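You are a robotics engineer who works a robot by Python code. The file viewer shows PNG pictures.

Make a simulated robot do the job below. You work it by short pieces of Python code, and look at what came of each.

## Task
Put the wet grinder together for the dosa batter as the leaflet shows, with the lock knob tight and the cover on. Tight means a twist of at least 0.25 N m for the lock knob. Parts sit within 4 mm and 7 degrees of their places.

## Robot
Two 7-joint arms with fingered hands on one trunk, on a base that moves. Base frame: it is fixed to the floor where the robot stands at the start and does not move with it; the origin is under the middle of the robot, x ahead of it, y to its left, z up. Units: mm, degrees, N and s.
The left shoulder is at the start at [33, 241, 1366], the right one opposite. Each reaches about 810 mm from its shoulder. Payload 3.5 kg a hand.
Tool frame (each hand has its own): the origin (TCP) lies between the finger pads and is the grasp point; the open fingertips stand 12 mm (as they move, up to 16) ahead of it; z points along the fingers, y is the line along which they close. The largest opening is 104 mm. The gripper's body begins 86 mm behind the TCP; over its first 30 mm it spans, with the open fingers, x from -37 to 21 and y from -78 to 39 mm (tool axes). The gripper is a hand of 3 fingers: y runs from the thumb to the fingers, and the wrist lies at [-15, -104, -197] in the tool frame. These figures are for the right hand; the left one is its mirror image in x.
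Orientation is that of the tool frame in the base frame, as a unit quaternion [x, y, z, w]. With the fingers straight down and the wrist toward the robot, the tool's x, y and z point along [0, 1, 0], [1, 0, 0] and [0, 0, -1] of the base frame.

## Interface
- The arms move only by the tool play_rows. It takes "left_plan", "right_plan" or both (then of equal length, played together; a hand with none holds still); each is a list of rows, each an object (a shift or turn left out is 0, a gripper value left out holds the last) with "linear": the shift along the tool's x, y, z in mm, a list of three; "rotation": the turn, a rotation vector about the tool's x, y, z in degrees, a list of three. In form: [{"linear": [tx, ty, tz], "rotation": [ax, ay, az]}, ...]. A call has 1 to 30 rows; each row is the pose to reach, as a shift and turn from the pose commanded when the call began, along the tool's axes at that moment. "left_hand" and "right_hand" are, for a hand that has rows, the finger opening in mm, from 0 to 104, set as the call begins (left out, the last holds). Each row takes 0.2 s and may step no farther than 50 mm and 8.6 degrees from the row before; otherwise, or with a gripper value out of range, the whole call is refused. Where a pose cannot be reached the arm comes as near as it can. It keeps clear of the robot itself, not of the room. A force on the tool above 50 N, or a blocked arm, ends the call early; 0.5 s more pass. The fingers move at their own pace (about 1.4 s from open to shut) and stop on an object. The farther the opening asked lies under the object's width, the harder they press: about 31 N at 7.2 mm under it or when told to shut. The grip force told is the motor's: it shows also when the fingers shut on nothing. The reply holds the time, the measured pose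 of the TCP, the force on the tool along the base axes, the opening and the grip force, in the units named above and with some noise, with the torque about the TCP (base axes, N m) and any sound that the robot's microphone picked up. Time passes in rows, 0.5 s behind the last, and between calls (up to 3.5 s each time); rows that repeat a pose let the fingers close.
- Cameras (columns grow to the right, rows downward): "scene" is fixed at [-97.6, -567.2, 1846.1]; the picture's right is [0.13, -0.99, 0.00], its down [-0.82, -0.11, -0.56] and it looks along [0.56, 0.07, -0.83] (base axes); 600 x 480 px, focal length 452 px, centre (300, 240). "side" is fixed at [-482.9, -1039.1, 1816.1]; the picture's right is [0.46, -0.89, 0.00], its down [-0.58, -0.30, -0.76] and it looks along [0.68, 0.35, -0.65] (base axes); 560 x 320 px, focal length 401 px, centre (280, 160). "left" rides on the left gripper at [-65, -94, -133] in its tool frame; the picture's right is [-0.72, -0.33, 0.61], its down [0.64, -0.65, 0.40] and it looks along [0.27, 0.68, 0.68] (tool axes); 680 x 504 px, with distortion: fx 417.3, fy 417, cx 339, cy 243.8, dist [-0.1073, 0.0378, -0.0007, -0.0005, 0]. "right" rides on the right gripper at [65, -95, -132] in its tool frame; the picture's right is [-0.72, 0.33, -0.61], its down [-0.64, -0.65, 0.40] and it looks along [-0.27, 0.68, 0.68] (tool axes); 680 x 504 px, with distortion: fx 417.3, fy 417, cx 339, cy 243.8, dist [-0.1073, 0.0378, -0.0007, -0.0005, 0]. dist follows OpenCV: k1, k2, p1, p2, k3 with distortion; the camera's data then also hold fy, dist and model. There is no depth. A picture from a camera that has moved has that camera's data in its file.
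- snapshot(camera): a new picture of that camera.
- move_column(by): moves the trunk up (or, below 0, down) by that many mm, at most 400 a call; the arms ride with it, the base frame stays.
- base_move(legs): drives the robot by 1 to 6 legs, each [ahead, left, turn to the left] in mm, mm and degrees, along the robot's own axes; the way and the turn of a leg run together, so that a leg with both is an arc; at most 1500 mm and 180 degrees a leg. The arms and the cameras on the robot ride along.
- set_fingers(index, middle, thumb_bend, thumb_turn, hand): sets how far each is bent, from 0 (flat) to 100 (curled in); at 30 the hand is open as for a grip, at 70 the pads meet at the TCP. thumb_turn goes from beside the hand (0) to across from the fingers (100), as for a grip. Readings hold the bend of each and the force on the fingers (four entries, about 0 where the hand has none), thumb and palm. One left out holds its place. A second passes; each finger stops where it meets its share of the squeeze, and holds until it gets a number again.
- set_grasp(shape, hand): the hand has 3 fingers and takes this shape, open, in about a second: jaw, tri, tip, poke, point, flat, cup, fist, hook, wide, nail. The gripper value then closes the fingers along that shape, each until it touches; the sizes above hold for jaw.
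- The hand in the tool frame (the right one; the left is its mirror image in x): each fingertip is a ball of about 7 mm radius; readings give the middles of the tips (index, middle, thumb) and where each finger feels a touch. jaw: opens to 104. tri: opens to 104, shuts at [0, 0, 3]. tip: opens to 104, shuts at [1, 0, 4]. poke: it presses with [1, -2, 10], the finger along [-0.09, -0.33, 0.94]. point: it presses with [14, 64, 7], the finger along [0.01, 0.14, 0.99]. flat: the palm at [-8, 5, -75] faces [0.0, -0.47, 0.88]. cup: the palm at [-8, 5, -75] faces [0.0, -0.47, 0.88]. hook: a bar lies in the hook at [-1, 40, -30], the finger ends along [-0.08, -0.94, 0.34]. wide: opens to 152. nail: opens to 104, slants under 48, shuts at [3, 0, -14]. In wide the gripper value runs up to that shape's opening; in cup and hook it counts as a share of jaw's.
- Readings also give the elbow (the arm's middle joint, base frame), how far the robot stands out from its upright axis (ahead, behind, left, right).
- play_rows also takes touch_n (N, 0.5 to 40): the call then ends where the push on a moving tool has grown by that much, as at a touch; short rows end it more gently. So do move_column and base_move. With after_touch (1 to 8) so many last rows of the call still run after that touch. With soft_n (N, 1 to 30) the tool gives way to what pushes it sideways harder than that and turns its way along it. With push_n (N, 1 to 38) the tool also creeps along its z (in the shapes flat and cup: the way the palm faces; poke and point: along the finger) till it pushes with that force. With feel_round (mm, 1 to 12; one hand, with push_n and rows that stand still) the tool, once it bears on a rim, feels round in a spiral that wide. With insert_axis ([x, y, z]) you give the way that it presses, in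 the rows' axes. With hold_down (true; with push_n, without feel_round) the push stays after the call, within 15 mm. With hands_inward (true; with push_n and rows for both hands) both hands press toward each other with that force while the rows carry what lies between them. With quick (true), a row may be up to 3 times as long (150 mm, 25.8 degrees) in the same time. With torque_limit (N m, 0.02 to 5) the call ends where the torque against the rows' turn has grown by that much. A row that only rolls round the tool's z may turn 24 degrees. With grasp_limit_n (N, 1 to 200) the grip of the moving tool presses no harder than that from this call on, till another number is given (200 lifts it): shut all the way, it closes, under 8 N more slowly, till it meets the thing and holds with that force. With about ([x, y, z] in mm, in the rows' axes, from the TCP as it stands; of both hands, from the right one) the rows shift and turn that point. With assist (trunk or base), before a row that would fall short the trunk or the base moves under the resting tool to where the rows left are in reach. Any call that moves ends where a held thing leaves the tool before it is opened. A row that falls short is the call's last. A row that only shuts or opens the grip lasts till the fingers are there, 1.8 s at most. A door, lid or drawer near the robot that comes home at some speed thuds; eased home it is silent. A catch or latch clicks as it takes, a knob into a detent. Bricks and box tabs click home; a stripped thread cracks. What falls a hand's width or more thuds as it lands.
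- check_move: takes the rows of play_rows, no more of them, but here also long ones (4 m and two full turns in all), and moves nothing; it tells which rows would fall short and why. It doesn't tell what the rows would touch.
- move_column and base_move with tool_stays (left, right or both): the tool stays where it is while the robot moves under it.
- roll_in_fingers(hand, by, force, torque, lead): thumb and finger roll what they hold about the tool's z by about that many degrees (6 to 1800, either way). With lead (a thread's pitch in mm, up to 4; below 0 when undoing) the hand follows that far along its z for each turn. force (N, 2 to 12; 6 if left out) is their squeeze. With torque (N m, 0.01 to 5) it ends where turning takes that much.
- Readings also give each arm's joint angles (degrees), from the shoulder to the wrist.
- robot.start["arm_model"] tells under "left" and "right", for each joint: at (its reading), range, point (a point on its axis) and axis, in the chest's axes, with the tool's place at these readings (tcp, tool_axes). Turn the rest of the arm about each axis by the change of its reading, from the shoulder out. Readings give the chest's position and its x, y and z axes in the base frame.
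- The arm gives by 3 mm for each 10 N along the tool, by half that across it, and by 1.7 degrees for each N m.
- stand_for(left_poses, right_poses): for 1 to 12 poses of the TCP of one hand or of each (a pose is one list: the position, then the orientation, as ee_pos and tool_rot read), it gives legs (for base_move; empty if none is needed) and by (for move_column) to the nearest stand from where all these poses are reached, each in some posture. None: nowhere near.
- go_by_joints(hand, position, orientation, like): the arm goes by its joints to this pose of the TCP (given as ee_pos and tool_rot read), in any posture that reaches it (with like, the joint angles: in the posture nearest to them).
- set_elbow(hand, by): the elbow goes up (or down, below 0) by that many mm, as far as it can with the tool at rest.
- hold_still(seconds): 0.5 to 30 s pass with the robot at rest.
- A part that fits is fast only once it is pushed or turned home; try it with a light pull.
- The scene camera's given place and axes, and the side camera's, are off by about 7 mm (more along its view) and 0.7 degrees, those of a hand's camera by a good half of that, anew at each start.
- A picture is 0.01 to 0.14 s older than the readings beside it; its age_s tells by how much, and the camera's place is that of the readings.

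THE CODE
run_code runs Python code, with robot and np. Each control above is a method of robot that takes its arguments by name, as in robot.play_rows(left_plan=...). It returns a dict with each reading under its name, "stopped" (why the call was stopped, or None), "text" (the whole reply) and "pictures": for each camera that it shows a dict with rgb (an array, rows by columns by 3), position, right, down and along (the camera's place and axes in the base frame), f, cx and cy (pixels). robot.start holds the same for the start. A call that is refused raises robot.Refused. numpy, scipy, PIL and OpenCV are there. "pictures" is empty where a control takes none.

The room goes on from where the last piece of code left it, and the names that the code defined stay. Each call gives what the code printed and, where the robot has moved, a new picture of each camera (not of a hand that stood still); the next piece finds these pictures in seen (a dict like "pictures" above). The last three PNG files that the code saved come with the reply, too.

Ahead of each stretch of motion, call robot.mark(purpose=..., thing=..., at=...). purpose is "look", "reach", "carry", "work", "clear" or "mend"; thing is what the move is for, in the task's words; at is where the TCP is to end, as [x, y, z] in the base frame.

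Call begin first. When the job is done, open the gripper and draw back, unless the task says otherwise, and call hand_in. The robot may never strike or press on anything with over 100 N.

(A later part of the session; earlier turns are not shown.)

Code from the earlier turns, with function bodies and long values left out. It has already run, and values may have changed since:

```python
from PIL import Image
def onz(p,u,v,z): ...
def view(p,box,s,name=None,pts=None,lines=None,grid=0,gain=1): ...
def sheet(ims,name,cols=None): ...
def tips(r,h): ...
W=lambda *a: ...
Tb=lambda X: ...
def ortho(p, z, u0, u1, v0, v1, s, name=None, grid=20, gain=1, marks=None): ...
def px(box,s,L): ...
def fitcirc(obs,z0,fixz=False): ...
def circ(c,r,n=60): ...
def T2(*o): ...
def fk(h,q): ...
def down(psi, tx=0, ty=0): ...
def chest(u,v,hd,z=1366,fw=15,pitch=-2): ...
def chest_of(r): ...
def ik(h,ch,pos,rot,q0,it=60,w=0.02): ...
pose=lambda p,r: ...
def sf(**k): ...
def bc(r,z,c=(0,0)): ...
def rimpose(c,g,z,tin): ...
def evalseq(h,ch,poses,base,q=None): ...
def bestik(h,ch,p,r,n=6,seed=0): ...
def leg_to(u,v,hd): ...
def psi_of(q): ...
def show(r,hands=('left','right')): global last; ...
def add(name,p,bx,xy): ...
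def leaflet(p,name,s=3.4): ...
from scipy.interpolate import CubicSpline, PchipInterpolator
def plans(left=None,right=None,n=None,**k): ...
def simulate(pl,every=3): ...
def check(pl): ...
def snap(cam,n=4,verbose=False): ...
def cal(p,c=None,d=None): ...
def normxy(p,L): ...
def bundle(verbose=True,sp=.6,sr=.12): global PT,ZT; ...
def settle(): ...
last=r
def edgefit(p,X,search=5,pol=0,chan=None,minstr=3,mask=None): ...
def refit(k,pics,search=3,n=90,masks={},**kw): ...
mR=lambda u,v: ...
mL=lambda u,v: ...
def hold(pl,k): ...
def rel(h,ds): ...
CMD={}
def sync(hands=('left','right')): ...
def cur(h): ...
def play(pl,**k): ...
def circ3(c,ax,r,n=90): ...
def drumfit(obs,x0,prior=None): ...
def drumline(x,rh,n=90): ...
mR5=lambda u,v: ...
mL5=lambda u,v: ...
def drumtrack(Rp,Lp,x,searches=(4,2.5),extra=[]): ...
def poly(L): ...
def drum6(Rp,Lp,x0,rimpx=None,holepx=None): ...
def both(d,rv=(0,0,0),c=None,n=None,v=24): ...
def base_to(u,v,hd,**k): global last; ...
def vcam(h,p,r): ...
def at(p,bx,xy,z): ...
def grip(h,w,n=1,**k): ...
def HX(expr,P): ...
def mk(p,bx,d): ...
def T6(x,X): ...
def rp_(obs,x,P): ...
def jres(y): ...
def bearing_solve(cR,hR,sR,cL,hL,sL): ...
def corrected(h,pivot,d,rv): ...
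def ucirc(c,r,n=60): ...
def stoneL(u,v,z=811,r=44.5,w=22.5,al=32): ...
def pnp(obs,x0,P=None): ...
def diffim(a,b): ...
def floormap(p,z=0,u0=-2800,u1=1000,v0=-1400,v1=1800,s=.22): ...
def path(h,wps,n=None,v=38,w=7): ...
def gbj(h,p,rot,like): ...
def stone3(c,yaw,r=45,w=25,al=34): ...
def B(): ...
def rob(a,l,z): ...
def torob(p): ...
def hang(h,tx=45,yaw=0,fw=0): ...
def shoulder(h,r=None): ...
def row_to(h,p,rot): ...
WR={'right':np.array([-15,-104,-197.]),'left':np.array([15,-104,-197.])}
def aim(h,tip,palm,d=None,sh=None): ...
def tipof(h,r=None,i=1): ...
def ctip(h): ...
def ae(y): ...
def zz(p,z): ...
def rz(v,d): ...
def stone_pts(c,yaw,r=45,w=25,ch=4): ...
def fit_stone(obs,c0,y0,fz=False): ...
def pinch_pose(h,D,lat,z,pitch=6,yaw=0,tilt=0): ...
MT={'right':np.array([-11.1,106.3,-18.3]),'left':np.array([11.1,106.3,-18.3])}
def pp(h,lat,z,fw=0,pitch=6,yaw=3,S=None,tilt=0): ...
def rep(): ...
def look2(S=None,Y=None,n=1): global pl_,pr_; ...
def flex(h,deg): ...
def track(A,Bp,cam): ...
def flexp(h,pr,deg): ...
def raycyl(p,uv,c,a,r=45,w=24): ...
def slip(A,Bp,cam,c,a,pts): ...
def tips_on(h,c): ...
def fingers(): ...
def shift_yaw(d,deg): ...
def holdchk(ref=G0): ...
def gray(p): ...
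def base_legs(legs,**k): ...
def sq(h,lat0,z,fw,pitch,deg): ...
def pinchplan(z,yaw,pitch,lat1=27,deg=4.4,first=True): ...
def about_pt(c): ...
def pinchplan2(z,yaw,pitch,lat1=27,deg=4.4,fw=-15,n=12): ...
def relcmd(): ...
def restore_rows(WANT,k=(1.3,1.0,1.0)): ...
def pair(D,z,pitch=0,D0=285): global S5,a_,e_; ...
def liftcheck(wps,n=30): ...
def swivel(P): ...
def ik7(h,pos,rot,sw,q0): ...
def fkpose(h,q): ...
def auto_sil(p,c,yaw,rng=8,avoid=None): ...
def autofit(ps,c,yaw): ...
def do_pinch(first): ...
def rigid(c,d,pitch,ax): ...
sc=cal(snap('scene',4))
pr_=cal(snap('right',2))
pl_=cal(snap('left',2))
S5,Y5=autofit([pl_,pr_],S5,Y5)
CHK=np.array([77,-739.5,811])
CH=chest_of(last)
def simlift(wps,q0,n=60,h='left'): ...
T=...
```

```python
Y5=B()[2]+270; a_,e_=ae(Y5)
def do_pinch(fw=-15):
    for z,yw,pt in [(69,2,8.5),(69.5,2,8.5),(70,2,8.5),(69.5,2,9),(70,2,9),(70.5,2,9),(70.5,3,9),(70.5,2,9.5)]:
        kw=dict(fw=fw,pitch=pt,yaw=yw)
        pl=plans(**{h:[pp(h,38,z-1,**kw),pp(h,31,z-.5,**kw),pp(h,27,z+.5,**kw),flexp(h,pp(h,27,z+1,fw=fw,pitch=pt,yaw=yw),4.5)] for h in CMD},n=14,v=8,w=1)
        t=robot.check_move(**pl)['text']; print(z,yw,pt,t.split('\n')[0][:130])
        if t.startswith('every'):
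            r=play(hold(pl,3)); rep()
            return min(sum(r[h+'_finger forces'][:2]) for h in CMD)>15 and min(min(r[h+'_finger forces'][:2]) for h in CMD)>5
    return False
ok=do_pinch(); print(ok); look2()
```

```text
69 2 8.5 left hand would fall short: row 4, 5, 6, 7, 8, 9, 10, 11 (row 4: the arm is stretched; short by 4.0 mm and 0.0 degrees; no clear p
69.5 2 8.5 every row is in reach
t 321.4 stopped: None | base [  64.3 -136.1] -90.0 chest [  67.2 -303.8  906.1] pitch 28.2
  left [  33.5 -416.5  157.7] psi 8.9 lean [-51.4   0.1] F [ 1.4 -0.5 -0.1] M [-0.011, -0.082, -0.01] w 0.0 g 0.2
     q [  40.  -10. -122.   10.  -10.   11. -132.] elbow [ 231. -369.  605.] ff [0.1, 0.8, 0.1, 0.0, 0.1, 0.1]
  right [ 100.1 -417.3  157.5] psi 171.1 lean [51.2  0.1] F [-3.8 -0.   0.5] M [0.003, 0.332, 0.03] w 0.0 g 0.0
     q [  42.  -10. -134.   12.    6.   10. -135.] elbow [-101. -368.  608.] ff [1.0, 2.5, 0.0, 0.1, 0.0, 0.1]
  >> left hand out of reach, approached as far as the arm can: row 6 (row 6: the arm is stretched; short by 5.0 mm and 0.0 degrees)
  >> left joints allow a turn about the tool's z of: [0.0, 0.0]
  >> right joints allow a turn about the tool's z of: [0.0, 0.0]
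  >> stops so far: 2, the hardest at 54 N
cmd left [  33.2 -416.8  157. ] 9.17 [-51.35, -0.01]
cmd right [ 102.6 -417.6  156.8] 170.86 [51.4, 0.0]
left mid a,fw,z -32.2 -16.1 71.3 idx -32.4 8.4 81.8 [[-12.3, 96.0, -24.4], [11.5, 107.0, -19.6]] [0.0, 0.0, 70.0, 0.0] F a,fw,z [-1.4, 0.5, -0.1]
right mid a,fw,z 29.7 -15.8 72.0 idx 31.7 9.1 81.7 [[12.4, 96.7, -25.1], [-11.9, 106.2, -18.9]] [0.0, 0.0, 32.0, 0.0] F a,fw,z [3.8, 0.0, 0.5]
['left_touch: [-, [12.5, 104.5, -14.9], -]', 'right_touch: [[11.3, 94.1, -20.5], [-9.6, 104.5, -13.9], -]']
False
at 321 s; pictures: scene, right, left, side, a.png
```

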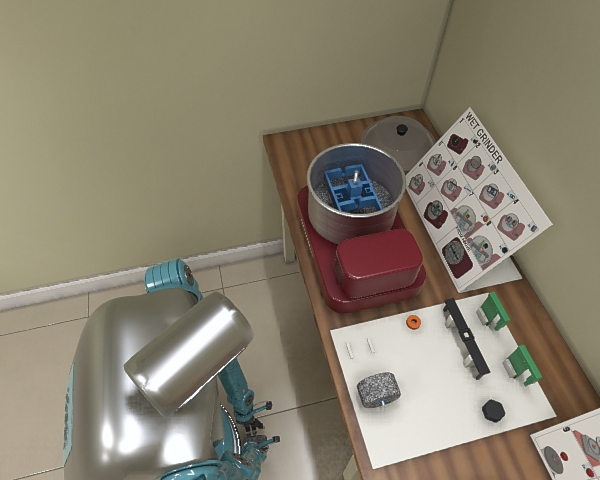

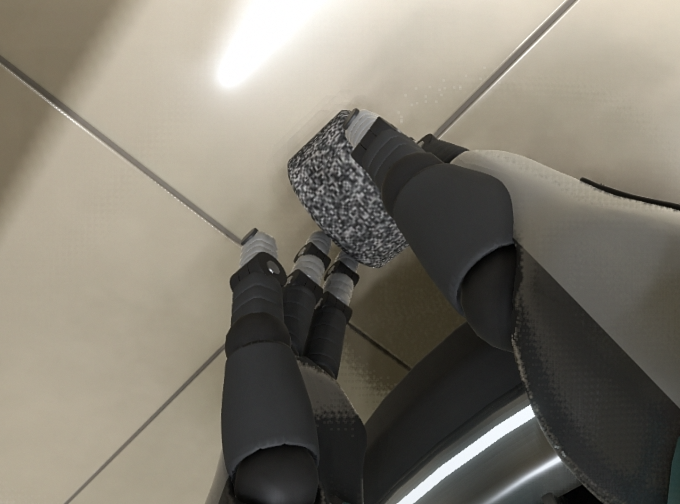

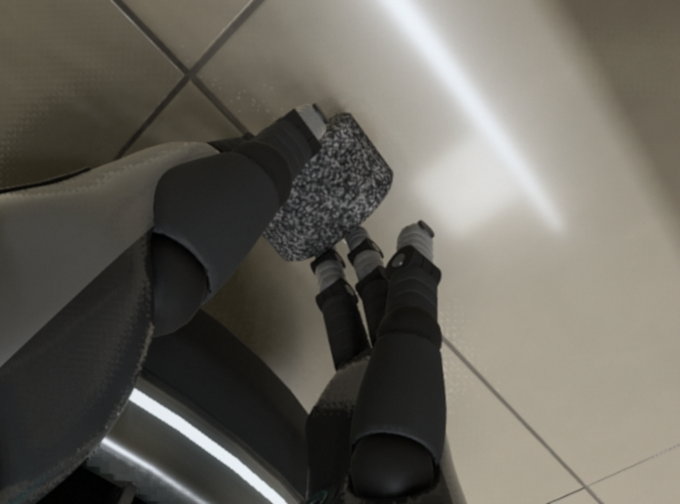

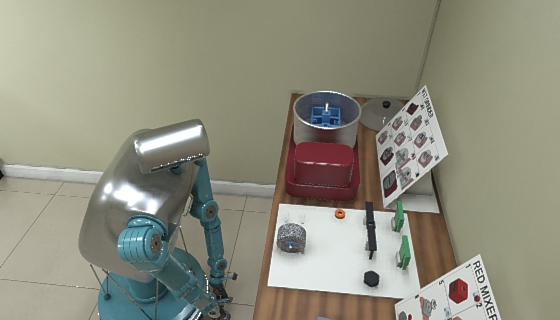

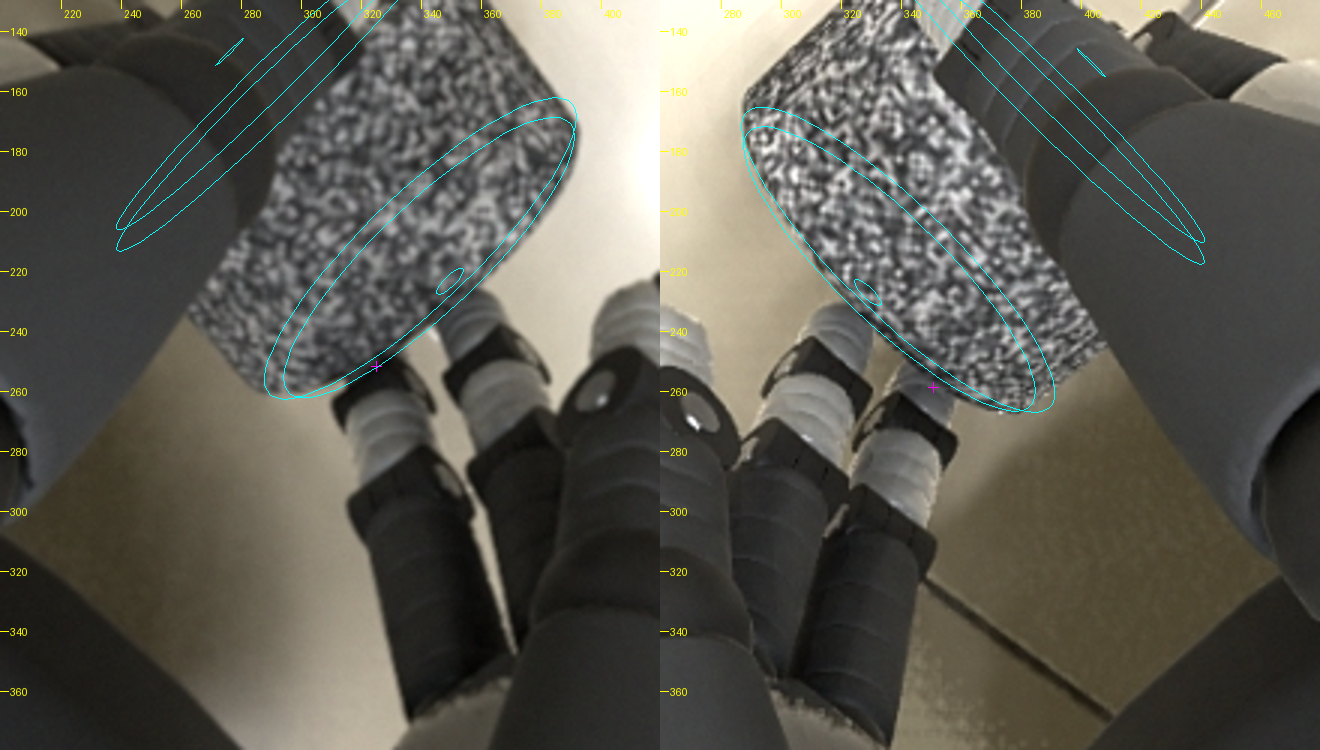

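```python
print([(round((ctip(h)-S5)@a_,1),round(-(ctip(h)-S5)@e_,1),round(ctip(h)[2],1)) for h in CMD])
ok=False
for dz in (1,2,3):
    w={h:[flexp(h,(Tb(CMD[h][0])+[0,0,dz]-1*e_,CMD[h][1]),d)] for h,d in(('left',5.2),('right',4.6))}
    pl=plans(**w,n=8); t=robot.check_move(**pl)['text']; print(dz,t.split('\n')[0][:130])
    if t.startswith('every'):
        r=play(hold(pl,3)); rep(); ok=min(sum(r[h+'_finger forces'][:2]) for h in CMD)>15 and min(min(r[h+'_finger forces'][:2]) for h in CMD)>5; break
print(ok); look2()
```

```text
[(np.float64(-30.6), np.float64(-15.7), np.float64(70.8)), (np.float64(26.0), np.float64(-14.8), np.float64(70.4))]
1 every row is in reach
t 324.1 stopped: None | base [  64.3 -136.1] -90.0 chest [  67.2 -303.8  906.2] pitch 28.2
  left [  31.2 -419.1  160.1] psi 10.6 lean [-52.2  -0.5] F [17.7  2.9  0.2] M [0.284, -1.564, 0.05] w 0.0 g 0.1
     q [  40.   -8. -116.   13.  -12.   12. -134.] elbow [ 237. -371.  604.] ff [8.0, 10.3, 0.1, 0.0, 0.0, 0.1]
  right [ 102.8 -423.3  161.3] psi 172.8 lean [52.  -0.2] F [-17.5  -2.3  -3.3] M [-0.177, 1.264, 0.21] w 0.0 g 0.1
     q [  42.   -9. -128.   13.    6.   10. -142.] elbow [-105. -369.  604.] ff [9.0, 9.1, 0.0, 0.0, 0.1, 0.1]
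  >> left joints allow a turn about the tool's z of: [0.0, 0.0]
  >> right joints allow a turn about the tool's z of: [0.0, 0.0]
  >> stops so far: 2, the hardest at 54 N
left mid a,fw,z -29.5 -14.4 72.0 idx -31.6 8.9 81.1 [[-11.5, 98.7, -27.5], [11.2, 107.9, -22.0]] [0.0, 0.0, 70.0, 0.0] F a,fw,z [-17.7, -2.9, 0.2]
right mid a,fw,z 29.0 -7.2 72.1 idx 27.3 16.4 83.7 [[12.2, 97.0, -25.7], [-10.8, 109.4, -22.4]] [0.0, 0.0, 32.0, 0.0] F a,fw,z [17.5, 2.3, -3.3]
['left_touch: [[-12.3, 95.8, -23.3], [10.7, 106.6, -17.8], -]', 'right_touch: [[11.6, 94.5, -21.8], [-10.8, 107.2, -18.8], -]']
True
at 324 s; pictures: scene, right, left, side, a.png
```

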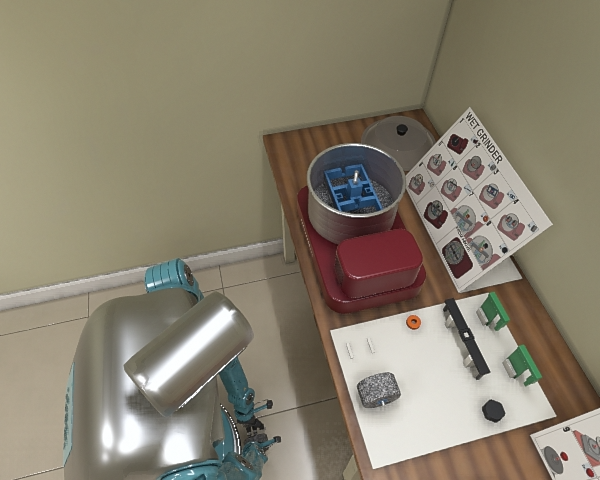

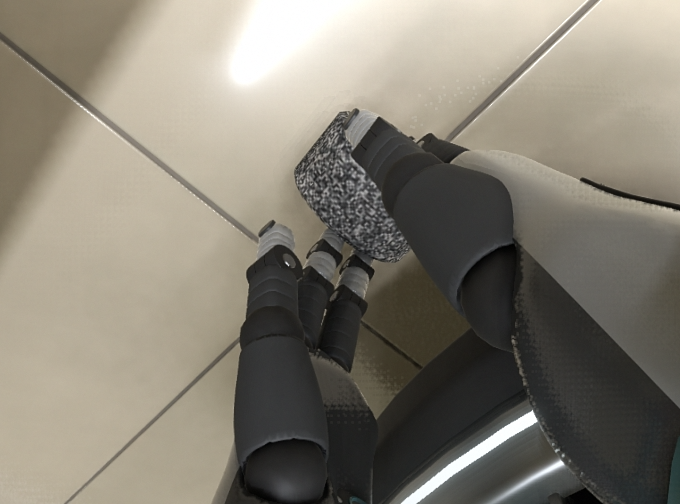

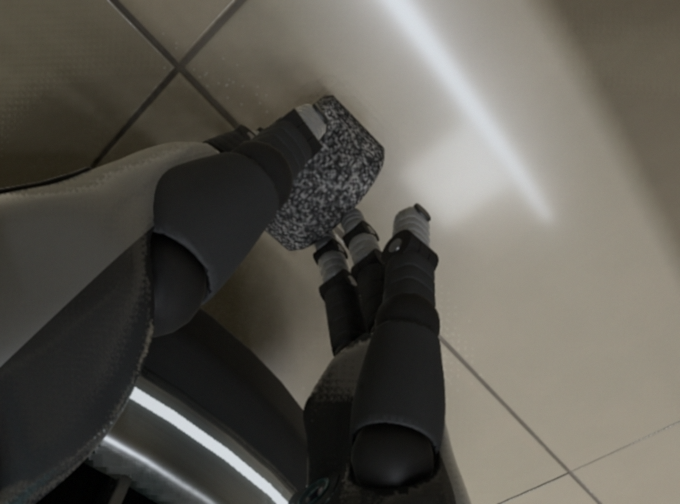

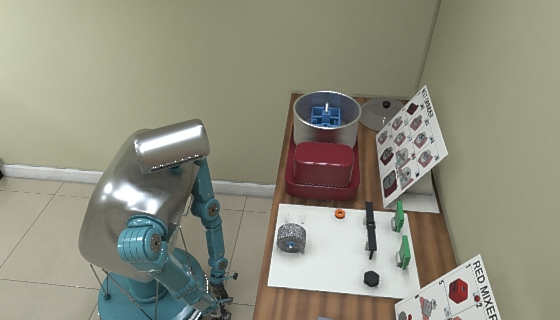

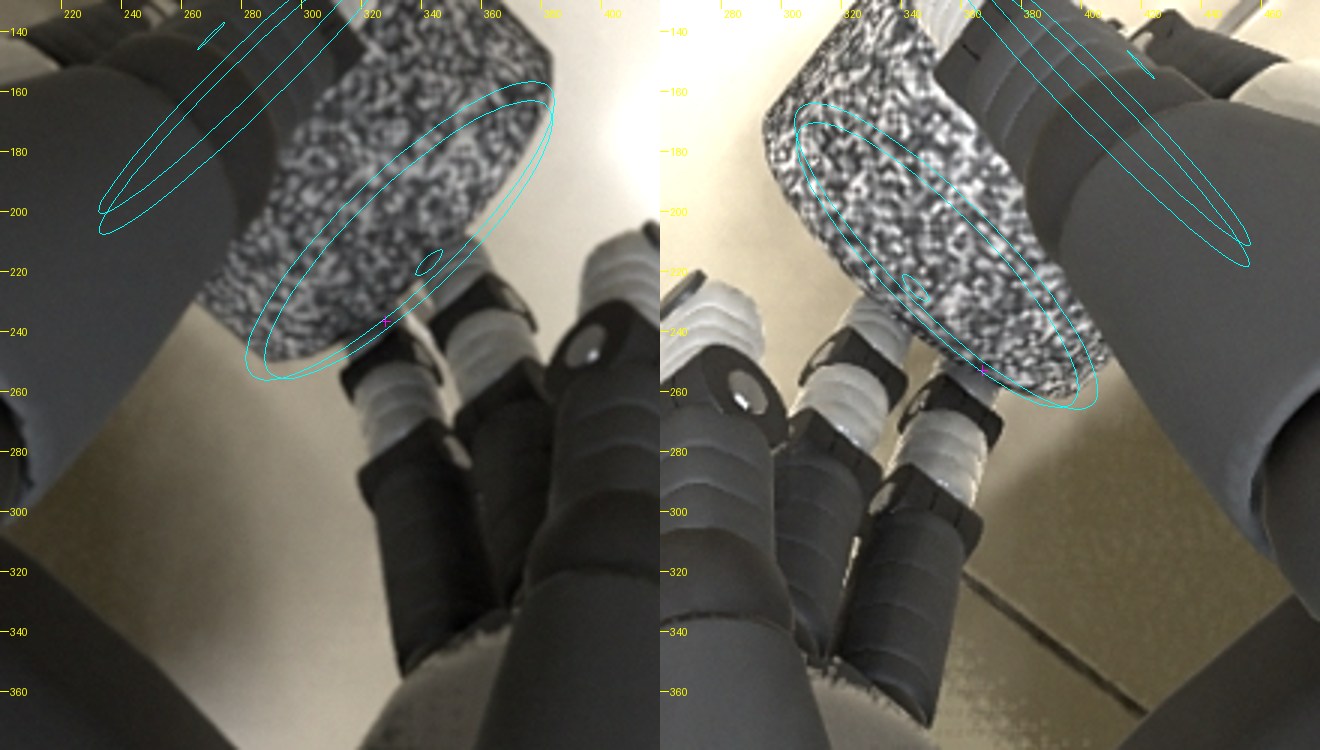

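```python
pl=plans(left=rel('left',[[0,0,6]-1*e_]),right=rel('right',[[0,0,6]+2*e_]),n=4); t=robot.check_move(**pl)['text']; print(t.split('\n')[0][:130])
if t.startswith('every'):
    r=play(pl); rep()
    if min(min(r[h+'_finger forces'][:2]) for h in CMD)>4:
        r=base_legs([[-62,11,0]]); fingers(); sync()
        pl=plans(**{h:rel(h,[s*4*-a_+[0,0,-1],s*14*-a_+[0,0,2],s*30*-a_+[0,0,30],s*38*-a_+[0,0,62]]) for h,s in(('left',1),('right',-1))},v=9); check(pl)
        r=play(pl)
```

```text
every row is in reach
t 325.6 stopped: None | base [  64.3 -136.1] -90.0 chest [  67.3 -303.9  906.1] pitch 28.2
  left [  35.3 -420.7  166.7] psi 9.7 lean [-52.2  -0.5] F [18.3  1.9 -4.5] M [0.146, -1.316, -0.1] w 0.0 g 0.1
     q [  45.   -2. -121.   29.  -10.    4. -132.] elbow [ 274. -392.  607.] ff [7.0, 12.0, 0.0, 0.1, 0.0, 0.0]
  right [ 100.2 -420.4  165.1] psi 173.0 lean [51.8 -0.2] F [-19.4  -1.4  -2.5] M [-0.174, 1.327, 0.19] w 96.1 g 0.1
     q [  45.   -4. -125.   27.    8.    3. -146.] elbow [-131. -391.  603.] ff [9.8, 9.3, 0.0, 0.1, 0.0, 0.1]
  >> left joints allow a turn about the tool's z of: [0.0, -10.0]
  >> right joints allow a turn about the tool's z of: [10.0, 0.0]
  >> stops so far: 2, the hardest at 54 N
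left mid a,fw,z -31.2 -11.6 79.2 idx -31.6 12.4 88.2 [[-12.5, 96.5, -23.9], [10.9, 106.2, -20.1]] [0.0, 0.0, 70.0, 0.0] F a,fw,z [-18.3, -1.9, -4.5]
right mid a,fw,z 26.9 -11.0 78.8 idx 28.4 11.9 87.8 [[10.5, 96.4, -23.6], [-12.0, 105.0, -18.5]] [1.0, 0.0, 32.0, 0.0] F a,fw,z [19.4, 1.4, -2.5]
['left_touch: [[-11.8, 94.4, -18.9], [11.3, 104.6, -16.1], -]', 'right_touch: [[11.6, 94.1, -20.0], [-10.9, 104.4, -15.4], -]']
t 327.3 stopped: None | base [ 74.6 -73.3] -89.9 chest [  76.9 -243.4  905.7] pitch 28.2
  left [  45.1 -359.8  167.2] psi 9.7 lean [-52.2  -0.5] F [19.   2.  -4.5] M [0.129, -1.331, -0.12] w 96.0 g 0.0
     q [  45.   -2. -121.   29.  -10.    4. -132.] elbow [ 284. -334.  606.] ff [6.2, 12.3, 0.0, 0.0, 0.1, 0.0]
  right [ 109.8 -359.6  165.6] psi 173.1 lean [51.9 -0.2] F [-19.5  -2.2  -2.9] M [-0.144, 1.24, 0.19] w 0.0 g 0.1
     q [  45.   -4. -125.   27.    8.    3. -146.] elbow [-119. -331.  603.] ff [8.5, 10.3, 0.1, 0.0, 0.1, 0.1]
  >> stops so far: 2, the hardest at 54 N
{'left': [6.2, 12.3], 'right': [8.5, 10.3]} {'left': [19.0, 2.0, -4.5], 'right': [-19.5, -2.2, -2.9]}
cmd left [  45.1 -359.6  167.2] 9.67 [-52.17, -0.35]
cmd right [ 110.5 -359.4  165.4] 173.09 [51.82, -0.17]
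every row is in reach
left fingertips at the last pose, as now bent (base frame): [[269.0, -285.0, 151.0], [260.0, -264.0, 142.0], [286.0, -312.0, 194.0]]
right fingertips at the last pose, as now bent (base frame): [[144.0, -337.0, 150.0], [135.0, -315.0, 141.0], [151.0, -368.0, 194.0]]
t 329.9 stopped: None | base [ 74.6 -73.2] -89.9 chest [  76.9 -243.1  905.8] pitch 28.2
  left [  84.3 -358.5  229.1] psi 9.7 lean [-52.2  -0.5] F [-0.3  0.3  0.2] M [-0.011, 0.026, -0.02] w 96.0 g 0.1
     q [  59.   16. -128.   70.   -7.  -16. -130.] elbow [ 376. -396.  632.] ff [0.0, 0.1, 0.1, 0.1, 0.0, 0.1]
  right [  72.5 -359.1  226.9] psi 173.1 lean [51.8 -0.1] F [-0.   0.2  0.5] M [0.037, -0.015, 0.0] w 0.0 g 0.1
     q [  56.   17. -122.   70.    4.  -17. -147.] elbow [-229. -384.  627.] ff [0.0, 0.2, 0.1, 0.1, 0.0, 0.0]
  >> left joints allow a turn about the tool's z of: [50.0, -10.0]
  >> right joints allow a turn about the tool's z of: [10.0, -50.0]
  >> stops so far: 2, the hardest at 54 N
at 330 s; pictures: scene, right, left, side
```

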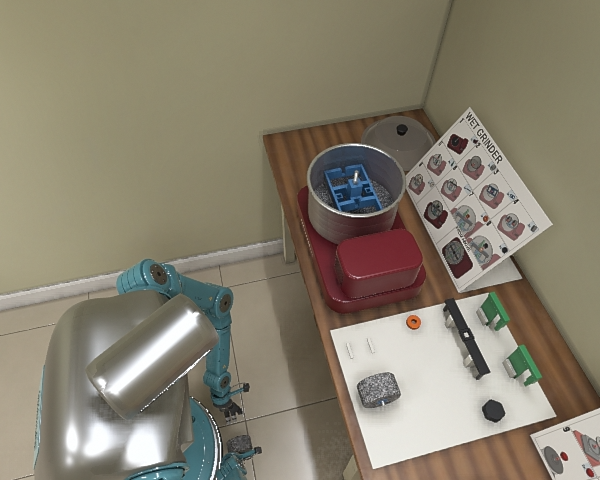

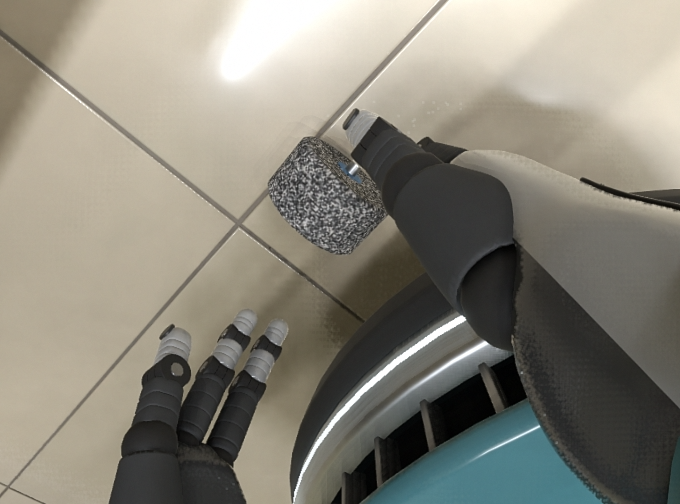

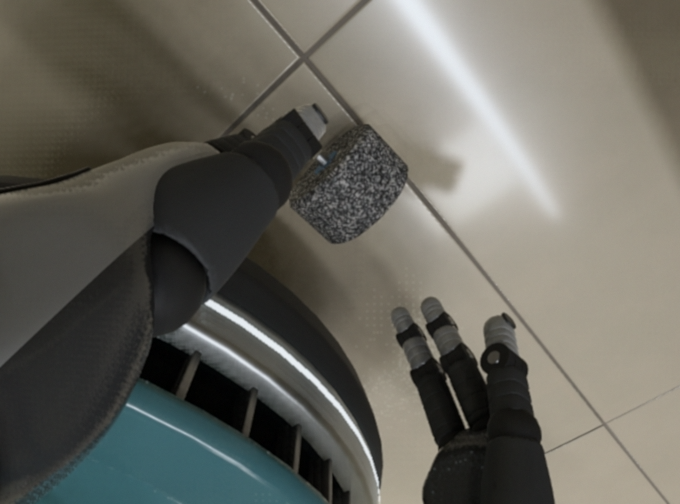

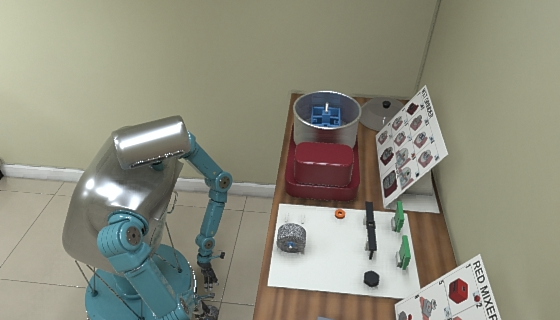

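```python
pr_=cal(snap('right',2)); pl_=cal(snap('left',2))
S5,Y5=autofit([pl_,pr_],rob(290,0,45),B()[2]+270); S5,Y5=autofit([pl_,pr_],S5,Y5); print(torob(S5),Y5-270-B()[2])
A=view(pl_,(270,100,430,260),4,lines=stone3(S5,Y5),grid=10); Bm=view(pr_,(250,110,410,270),4,lines=stone3(S5,Y5),grid=10)
im=Image.new('RGB',(A.width*2,A.height)); im.paste(A,(0,0)); im.paste(Bm,(A.width,0)); im.save('a.png')
CH=chest_of(last); TG={}
for h in CMD:
    p,rot=pinch_pose(h,305,85,150,8,2)
    q,e,el=ik7(h,W(p),rot,-25 if h=='left' else 180+25,[30,20,-65,70,-135,30,-50]); print(h,q.round(),round(e,1),el); TG[h]=(p,rot,q)
    q0=np.array(last[h+'_joint angles'])
    for f in (.2,.4,.6,.8):
        p,rot=fkpose(h,q0+f*(q-q0)); print('   ',torob(p+Tb(rot.apply(MT[h]))).round(),torob(p+Tb(rot.apply([65*(1 if h=='right' else -1),-95,-132]))).round())
```

```text
stone [79.6, -357.3, 45.0] 181.2 n [30, 28] med res 0.74
stone [79.6, -357.3, 45.0] 181.0 n [30, 28] med res 0.64
[284.1   4.5  45. ] 0.9314073731821679
left [  27.   20.  -64.   74. -151.   35.  -42.] 0.0 [192.7 322.4 604.1]
    [258. -27. 178.] [352.  56. 387.]
    [251. -72. 208.] [351.  34. 402.]
    [253. -68. 208.] [356.  30. 405.]
    [271. -16. 181.] [367.  47. 396.]
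right [  27.   21.  -64.   74. -150.   35.  -43.] 0.0 [ 190.8 -320.7  604.8]
    [278.  29. 177.] [357. -55. 391.]
    [273.  74. 208.] [358. -39. 405.]
    [267.  70. 209.] [361. -36. 407.]
    [276.  16. 182.] [369. -50. 396.]
at 330 s; pictures: a.png
```

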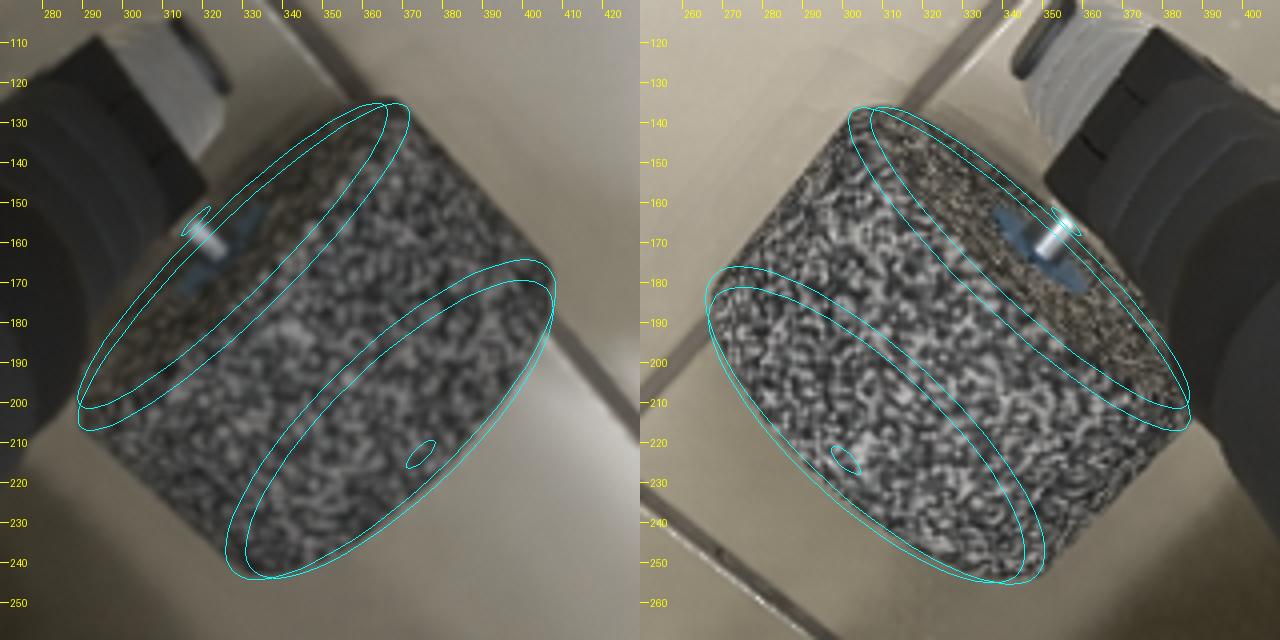

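```python
WD={h:pinch_pose(h,390,165,200,-4,2,tilt=12) for h in CMD}
pl=plans(**{h:[WD[h]] for h in CMD}); simulate(pl,30); check(pl)
for h in CMD:
    q0=ik(h,CH,W(WD[h][0]),WD[h][1],last[h+'_joint angles'])[0]
    p,rot=pinch_pose(h,345,135,175,8,2)
    q,e,el=ik7(h,W(p),rot,-22 if h=='left' else 180+22,[30,20,-65,70,-135,30,-50]); print(h,q0.round(),q.round(),round(e,1),el); TG[h]=(p,rot,q)
    for f in (0,.2,.4,.6,.8):
        p,rot=fkpose(h,q0+f*(q-q0)); print('   ',torob(p+Tb(rot.apply(MT[h]))).round(),torob(p+Tb(rot.apply([65*(1 if h=='right' else -1),-95,-132]))).round())
```

```text
left 6 rows
   5 [ 182. -445.  290.] 0 35 [  56.   40. -112.   86.  -41.  -22. -128.] elb [ 490. -367.  671.]
right 6 rows
   5 [ -32. -445.  290.] 0 36 [  55.   40. -111.   86.  -41.  -21. -129.] elb [-338. -363.  671.]
every row is in reach
left fingertips at the last pose, as now bent (base frame): [[402.0, -358.0, 219.0], [394.0, -342.0, 201.0], [412.0, -365.0, 270.0]]
right fingertips at the last pose, as now bent (base frame): [[92.0, -481.0, 219.0], [86.0, -464.0, 201.0], [90.0, -495.0, 271.0]]
left [  56.   40. -112.   86.  -41.  -22. -128.] [  29.   28.  -65.   83. -154.   39.  -37.] 0.0 [206.9 362.1 618.6]
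    [390. 165. 200.] [384. 193. 442.]
    [376.  77. 221.] [386. 159. 450.]
    [351.  31. 231.] [386. 130. 451.]
    [332.  28. 220.] [389. 111. 442.]
    [330.  65. 196.] [396. 108. 426.]
right [  56.   40. -112.   86.  -41.  -22. -128.] [  30.   29.  -65.   83. -153.   39.  -38.] 0.0 [ 205.  -360.1  619.5]
    [ 390. -165.  200.] [ 384. -193.  442.]
    [376. -78. 221.] [ 386. -159.  450.]
    [352. -33. 230.] [ 387. -130.  450.]
    [333. -30. 219.] [ 389. -111.  441.]
    [332. -66. 195.] [ 397. -108.  426.]
at 330 s; pictures: scene, side
```

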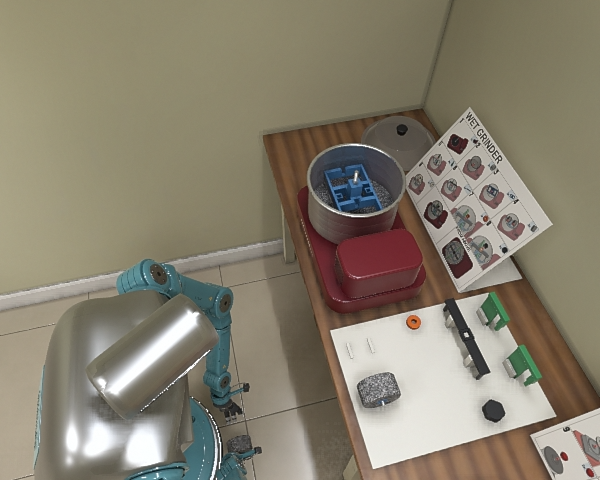

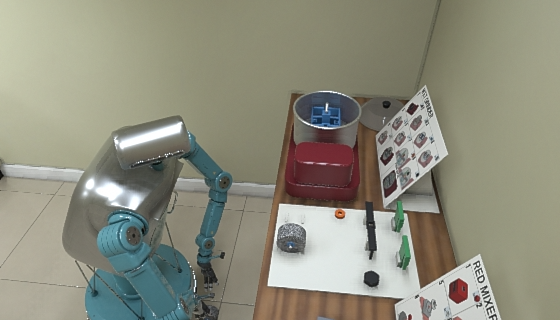

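```python
r=play(pl)
for h in ('left','right'):
    try: r=gbj(h,*TG[h])
    except robot.Refused as e: print(h,'refused',e)
sync()
pr_=cal(snap('right',2)); pl_=cal(snap('left',2))
S5b,Y5b=autofit([pl_,pr_],S5,Y5)
```

```text
t 331.4 stopped: None | base [ 74.6 -73.1] -89.9 chest [  76.8 -241.1  908.1] pitch 28.2
  left [ 181.7 -444.3  288.6] psi -37.3 lean [-52.7  -9.1] F [-0.7 -0.4  0.1] M [0.046, -0.018, 0.01] w 96.0 g 0.1
     q [  54.   40. -109.   86.  -40.  -21. -130.] elbow [ 489. -360.  669.] ff [0.0, 0.0, 0.0, 0.0, 0.1, 0.1]
  right [ -31.5 -444.1  288.9] psi -142.7 lean [52.7 -8.6] F [ 0.8 -0.1  0.4] M [-0.019, 0.007, -0.01] w 0.0 g 0.1
     q [  48.   42.  -99.   86.  -32.  -17. -145.] elbow [-342. -336.  665.] ff [0.0, 0.1, 0.0, 0.0, 0.1, 0.0]
  >> left joints allow a turn about the tool's z of: [80.0, -100.0]
  >> right joints allow a turn about the tool's z of: [110.0, -20.0]
  >> stops so far: 2, the hardest at 54 N
t 334.4 stopped: None | base [ 74.6 -73.2] -89.9 chest [  76.8 -241.1  908.1] pitch 28.2
  left [ 138.7 -427.4  256.1] psi -3.3 lean [-48.6  -3.2] F [-0.8 -0.1  0.7] M [-0.007, -0.019, 0.01] w 96.0 g 0.0
     q [  29.   28.  -64.   82. -153.   39.  -39.] elbow [ 435. -277.  620.] ff [0.0, 0.0, 0.0, 0.1, 0.0, 0.1]
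  >> stops so far: 2, the hardest at 54 N
t 337.4 stopped: None | base [ 74.6 -73.1] -89.9 chest [  76.9 -241.3  907.6] pitch 28.2
  right [  13.7 -426.3  254.5] psi -177.3 lean [48.4 -3.3] F [ 1.  -0.5  0. ] M [0.041, -0.005, -0.02] w 0.0 g 0.1
     q [  29.   28.  -64.   82. -153.   39.  -39.] elbow [-281. -272.  622.] ff [0.0, 0.1, 0.1, 0.0, 0.0, 0.1]
  >> stops so far: 2, the hardest at 54 N
cmd left [ 138.5 -427.1  255.9] -3.0 [-48.47, -3.38]
cmd right [  11.8 -427.4  255.8] -176.8 [48.47, -3.18]
stone [79.6, -357.6, 45.0] 181.2 n [33, 25] med res 1.09
at 337 s; pictures: scene, right, left, side
```

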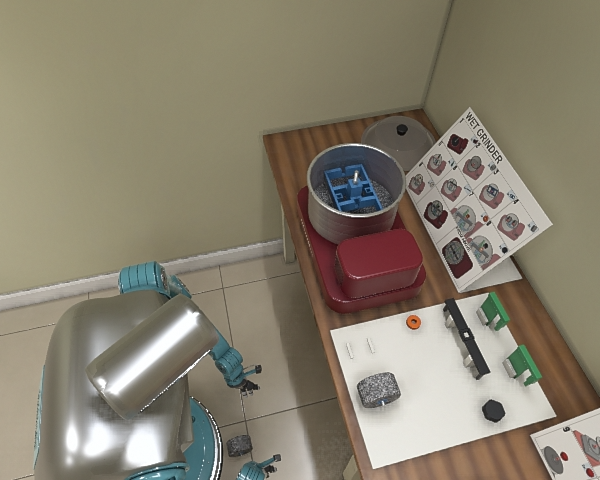

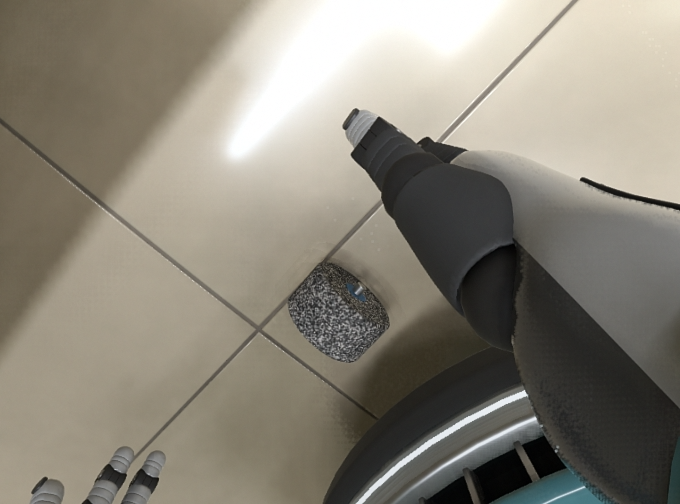

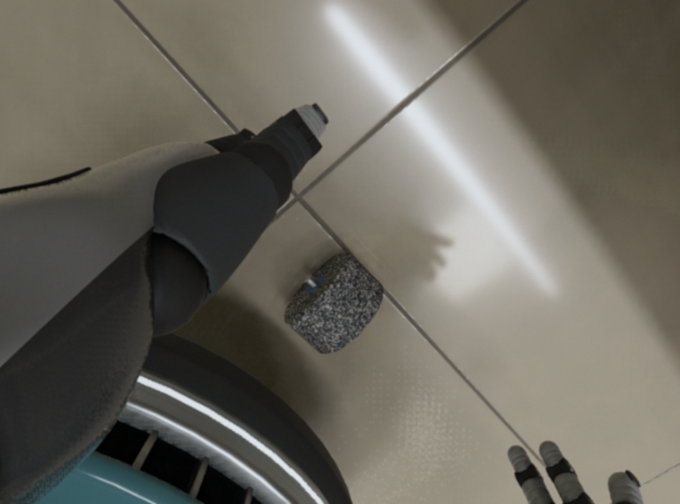

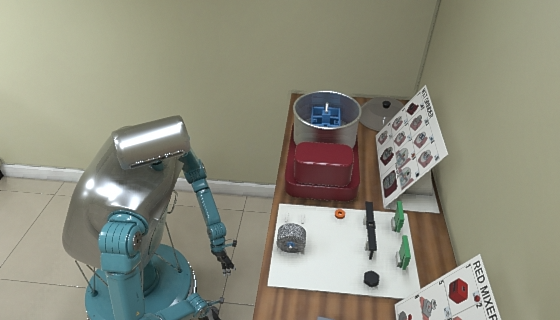

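```python
r=base_legs([[4,3.5,.8]]); sync()
print(torob(S5),torob(shoulder('left')),torob(shoulder('right')))
a_,e_=ae(Y5)
kw=dict(fw=-15.5,pitch=8.5,yaw=2)
pl=plans(**{h:[pp(h,60,115,**kw),pp(h,38,71,**kw)] for h in CMD},v=22); t=robot.check_move(**pl)['text']; print(t.split('\n')[0][:150])
if t.startswith('every'):
    r=play(hold(pl,1)); rep(); look2(n=2); S5c,Y5c=autofit([pl_,pr_],S5,Y5); print(torob(shoulder('left')),torob(shoulder('right')))
```

```text
t 338.0 stopped: None | base [ 79.9 -77.9] -89.1 chest [  82.9 -248.   907. ] pitch 28.3
  left [ 147.3 -430.   255.6] psi -2.5 lean [-48.5  -3.9] F [ 0.2 -0.3 -0.4] M [0.028, -0.011, -0.01] w 96.0 g 0.1
     q [  29.   28.  -64.   82. -153.   39.  -39.] elbow [ 444. -276.  620.] ff [0.0, 0.1, 0.0, 0.0, 0.0, 0.0]
  right [  21.4 -433.2  255. ] psi -176.2 lean [48.5 -2.6] F [-0.4 -0.3 -0.3] M [0.021, -0.03, 0.0] w 0.0 g 0.1
     q [  29.   28.  -64.   82. -153.   39.  -39.] elbow [-276. -284.  619.] ff [0.0, 0.1, 0.0, 0.1, 0.1, 0.0]
  >> stops so far: 2, the hardest at 54 N
cmd left [ 147.5 -431.   256. ] -2.49 [-48.5, -3.86]
cmd right [  21.1 -433.1  255.8] -176.3 [48.53, -2.59]
[279.4  -4.7  45. ] [188.4 240.8 897.5] [ 187.1 -240.2  897.6]
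every row is in reach
t 341.1 stopped: None | base [ 79.6 -77.6] -89.1 chest [  82.  -246.2  905.5] pitch 28.2
  left [  54.3 -360.8  157.1] psi 9.5 lean [-51.4  -0.8] F [ 0.7 -0.3 -0.3] M [0.028, 0.043, 0.01] w 96.0 g 0.0
     q [  34.   -6.  -72.   18.  -90.   14. -102.] elbow [ 268. -305.  601.] ff [0.1, 0.0, 0.0, 0.0, 0.0, 0.0]
  right [ 104.6 -360.5  157. ] psi 172.4 lean [51.3  0.6] F [0.1 0.5 0. ] M [0.009, -0.004, 0.0] w 0.0 g 0.2
     q [ 34.  -2. -75.  24. -96.  14. -93.] elbow [-119. -306.  598.] ff [0.0, 0.0, 0.1, 0.0, 0.1, 0.0]
  >> left joints allow a turn about the tool's z of: [0.0, 0.0]
  >> right joints allow a turn about the tool's z of: [10.0, 0.0]
  >> stops so far: 2, the hardest at 54 N
left mid a,fw,z -37.8 -15.4 71.8 idx -39.1 8.6 80.3 [[-11.9, 96.8, -23.9], [11.6, 105.4, -19.0]] [0.0, 0.0, 70.0, 0.0] F a,fw,z [-0.6, 0.3, -0.3]
right mid a,fw,z 39.4 -14.2 72.3 idx 39.9 8.4 81.1 [[11.4, 96.3, -24.3], [-10.6, 105.4, -20.1]] [0.0, 0.0, 32.0, 0.0] F a,fw,z [-0.1, -0.5, 0.0]
[]
stone [79.5, -357.9, 45.0] 182.8 n [27, 19] med res 0.64
[187.1 240.2 896. ] [ 185.4 -240.8  896. ]
at 341 s; pictures: scene, right, left, side, a.png
```

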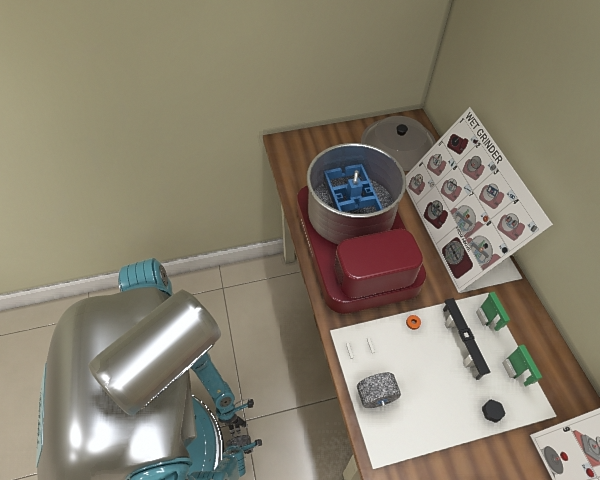

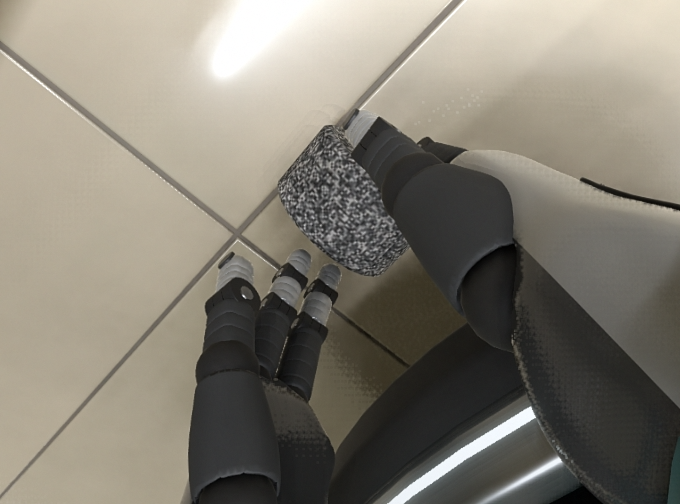

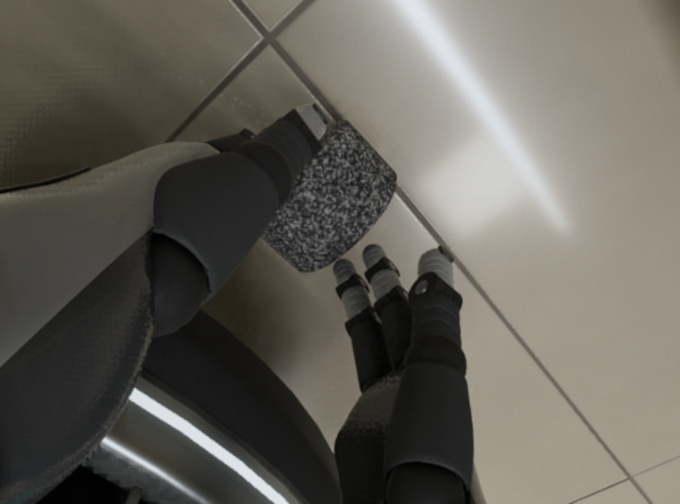

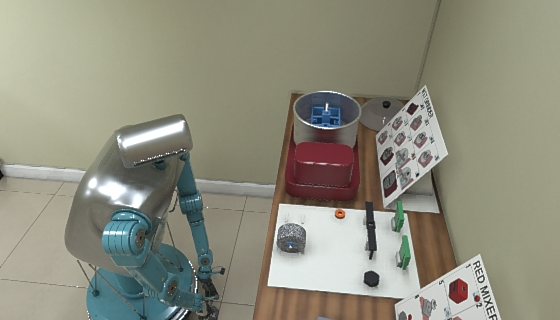

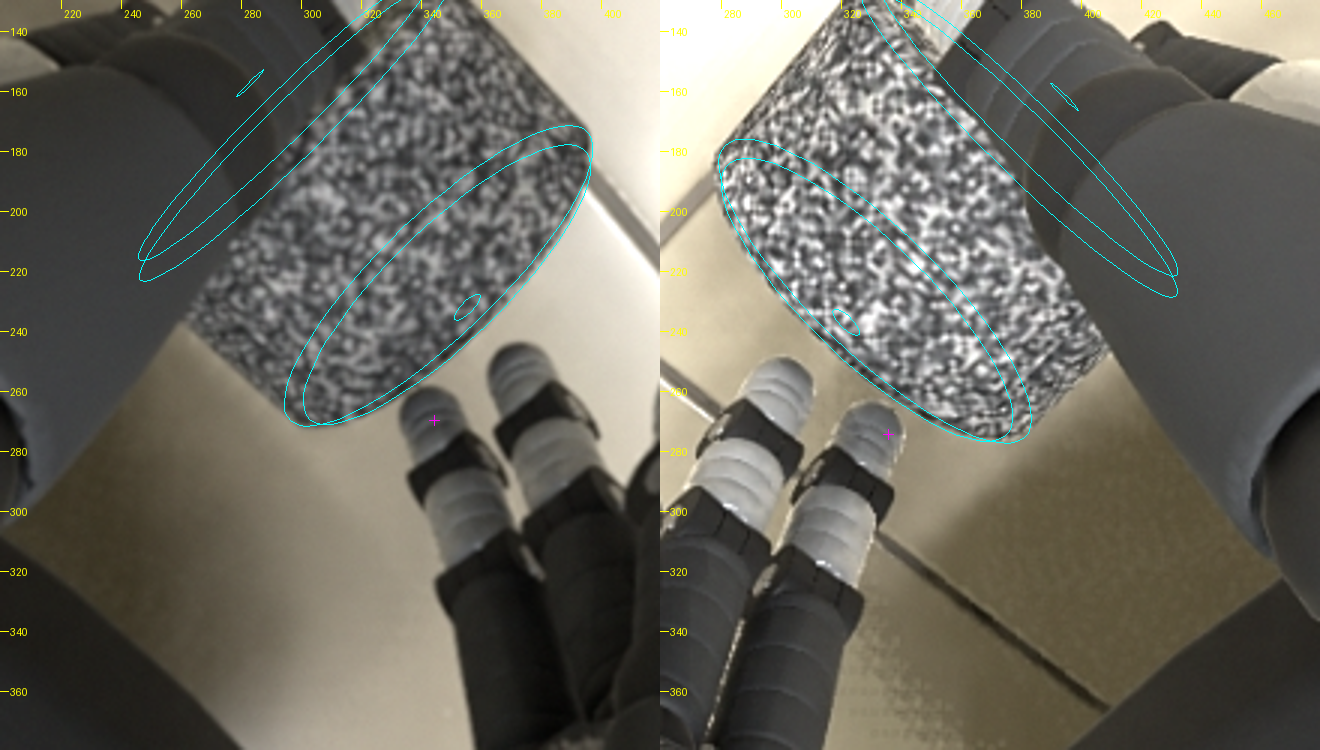

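```python
r=base_legs([[0,-4,0]]); sync()
pr_=cal(snap('right',2)); pl_=cal(snap('left',2)); S5,Y5c=autofit([pl_,pr_],S5,Y5)
Y5=(Y5c+B()[2]+270)/2; a_,e_=ae(Y5)
SHO={h:shoulder(h) for h in CMD}; print(torob(S5),{h:torob(SHO[h]).round(1).tolist() for h in CMD})
def wd(h,pr): return np.linalg.norm(pr[0]+Tb(pr[1].apply(WR[h]))-SHO[h])
for h in CMD:
    q=np.array(last[h+'_joint angles']); P=fk(h,q)[2]; print(h,'now',round(wd(h,(Tb(CMD[h][0]),CMD[h][1])),1),'by joints',round(np.linalg.norm(P[5]-P[1]),1))
    for lat,z in((31,69),(31,70),(27,70),(27,71)): print('  ',lat,z,round(wd(h,pp(h,lat,z,fw=-15.5,pitch=8.5,yaw=2)),1))
```

```text
t 341.6 stopped: None | base [ 81. -81.] -89.2 chest [  79.1 -247.1  905.6] pitch 28.2
  left [  50.4 -360.6  157.8] psi 9.6 lean [-51.4  -0.7] F [-0.1 -0.1 -0.9] M [-0.004, -0.009, -0.01] w 96.0 g 0.0
     q [  34.   -6.  -72.   18.  -90.   14. -101.] elbow [ 265. -305.  605.] ff [0.0, 0.2, 0.1, 0.0, 0.0, 0.0]
  right [ 100.8 -360.7  157.3] psi 172.3 lean [51.4  0.7] F [-0.1  0.2  0.4] M [-0.022, -0.002, -0.01] w 0.0 g 0.0
     q [ 34.  -2. -75.  24. -96.  14. -93.] elbow [-124. -310.  600.] ff [0.0, 0.0, 0.0, 0.2, 0.0, 0.0]
  >> stops so far: 2, the hardest at 54 N
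cmd left [  50.5 -360.   157.7] 9.55 [-51.42, -0.81]
cmd right [ 100.1 -359.4  157.6] 172.27 [51.36, 0.64]
stone [79.7, -357.4, 45.0] 181.9 n [29, 16] med res 0.3
[276.3  -5.1  45. ] {'left': [184.1, 236.3, 896.2], 'right': [183.2, -244.7, 896.0]}
left now 581.4 by joints 581.8
   31 69 584.5
   31 70 583.5
   27 70 584.5
   27 71 583.6
right now 578.8 by joints 579.5
   31 69 584.0
   31 70 583.1
   27 70 584.0
   27 71 583.1
at 342 s; pictures: scene, right, left, side
```

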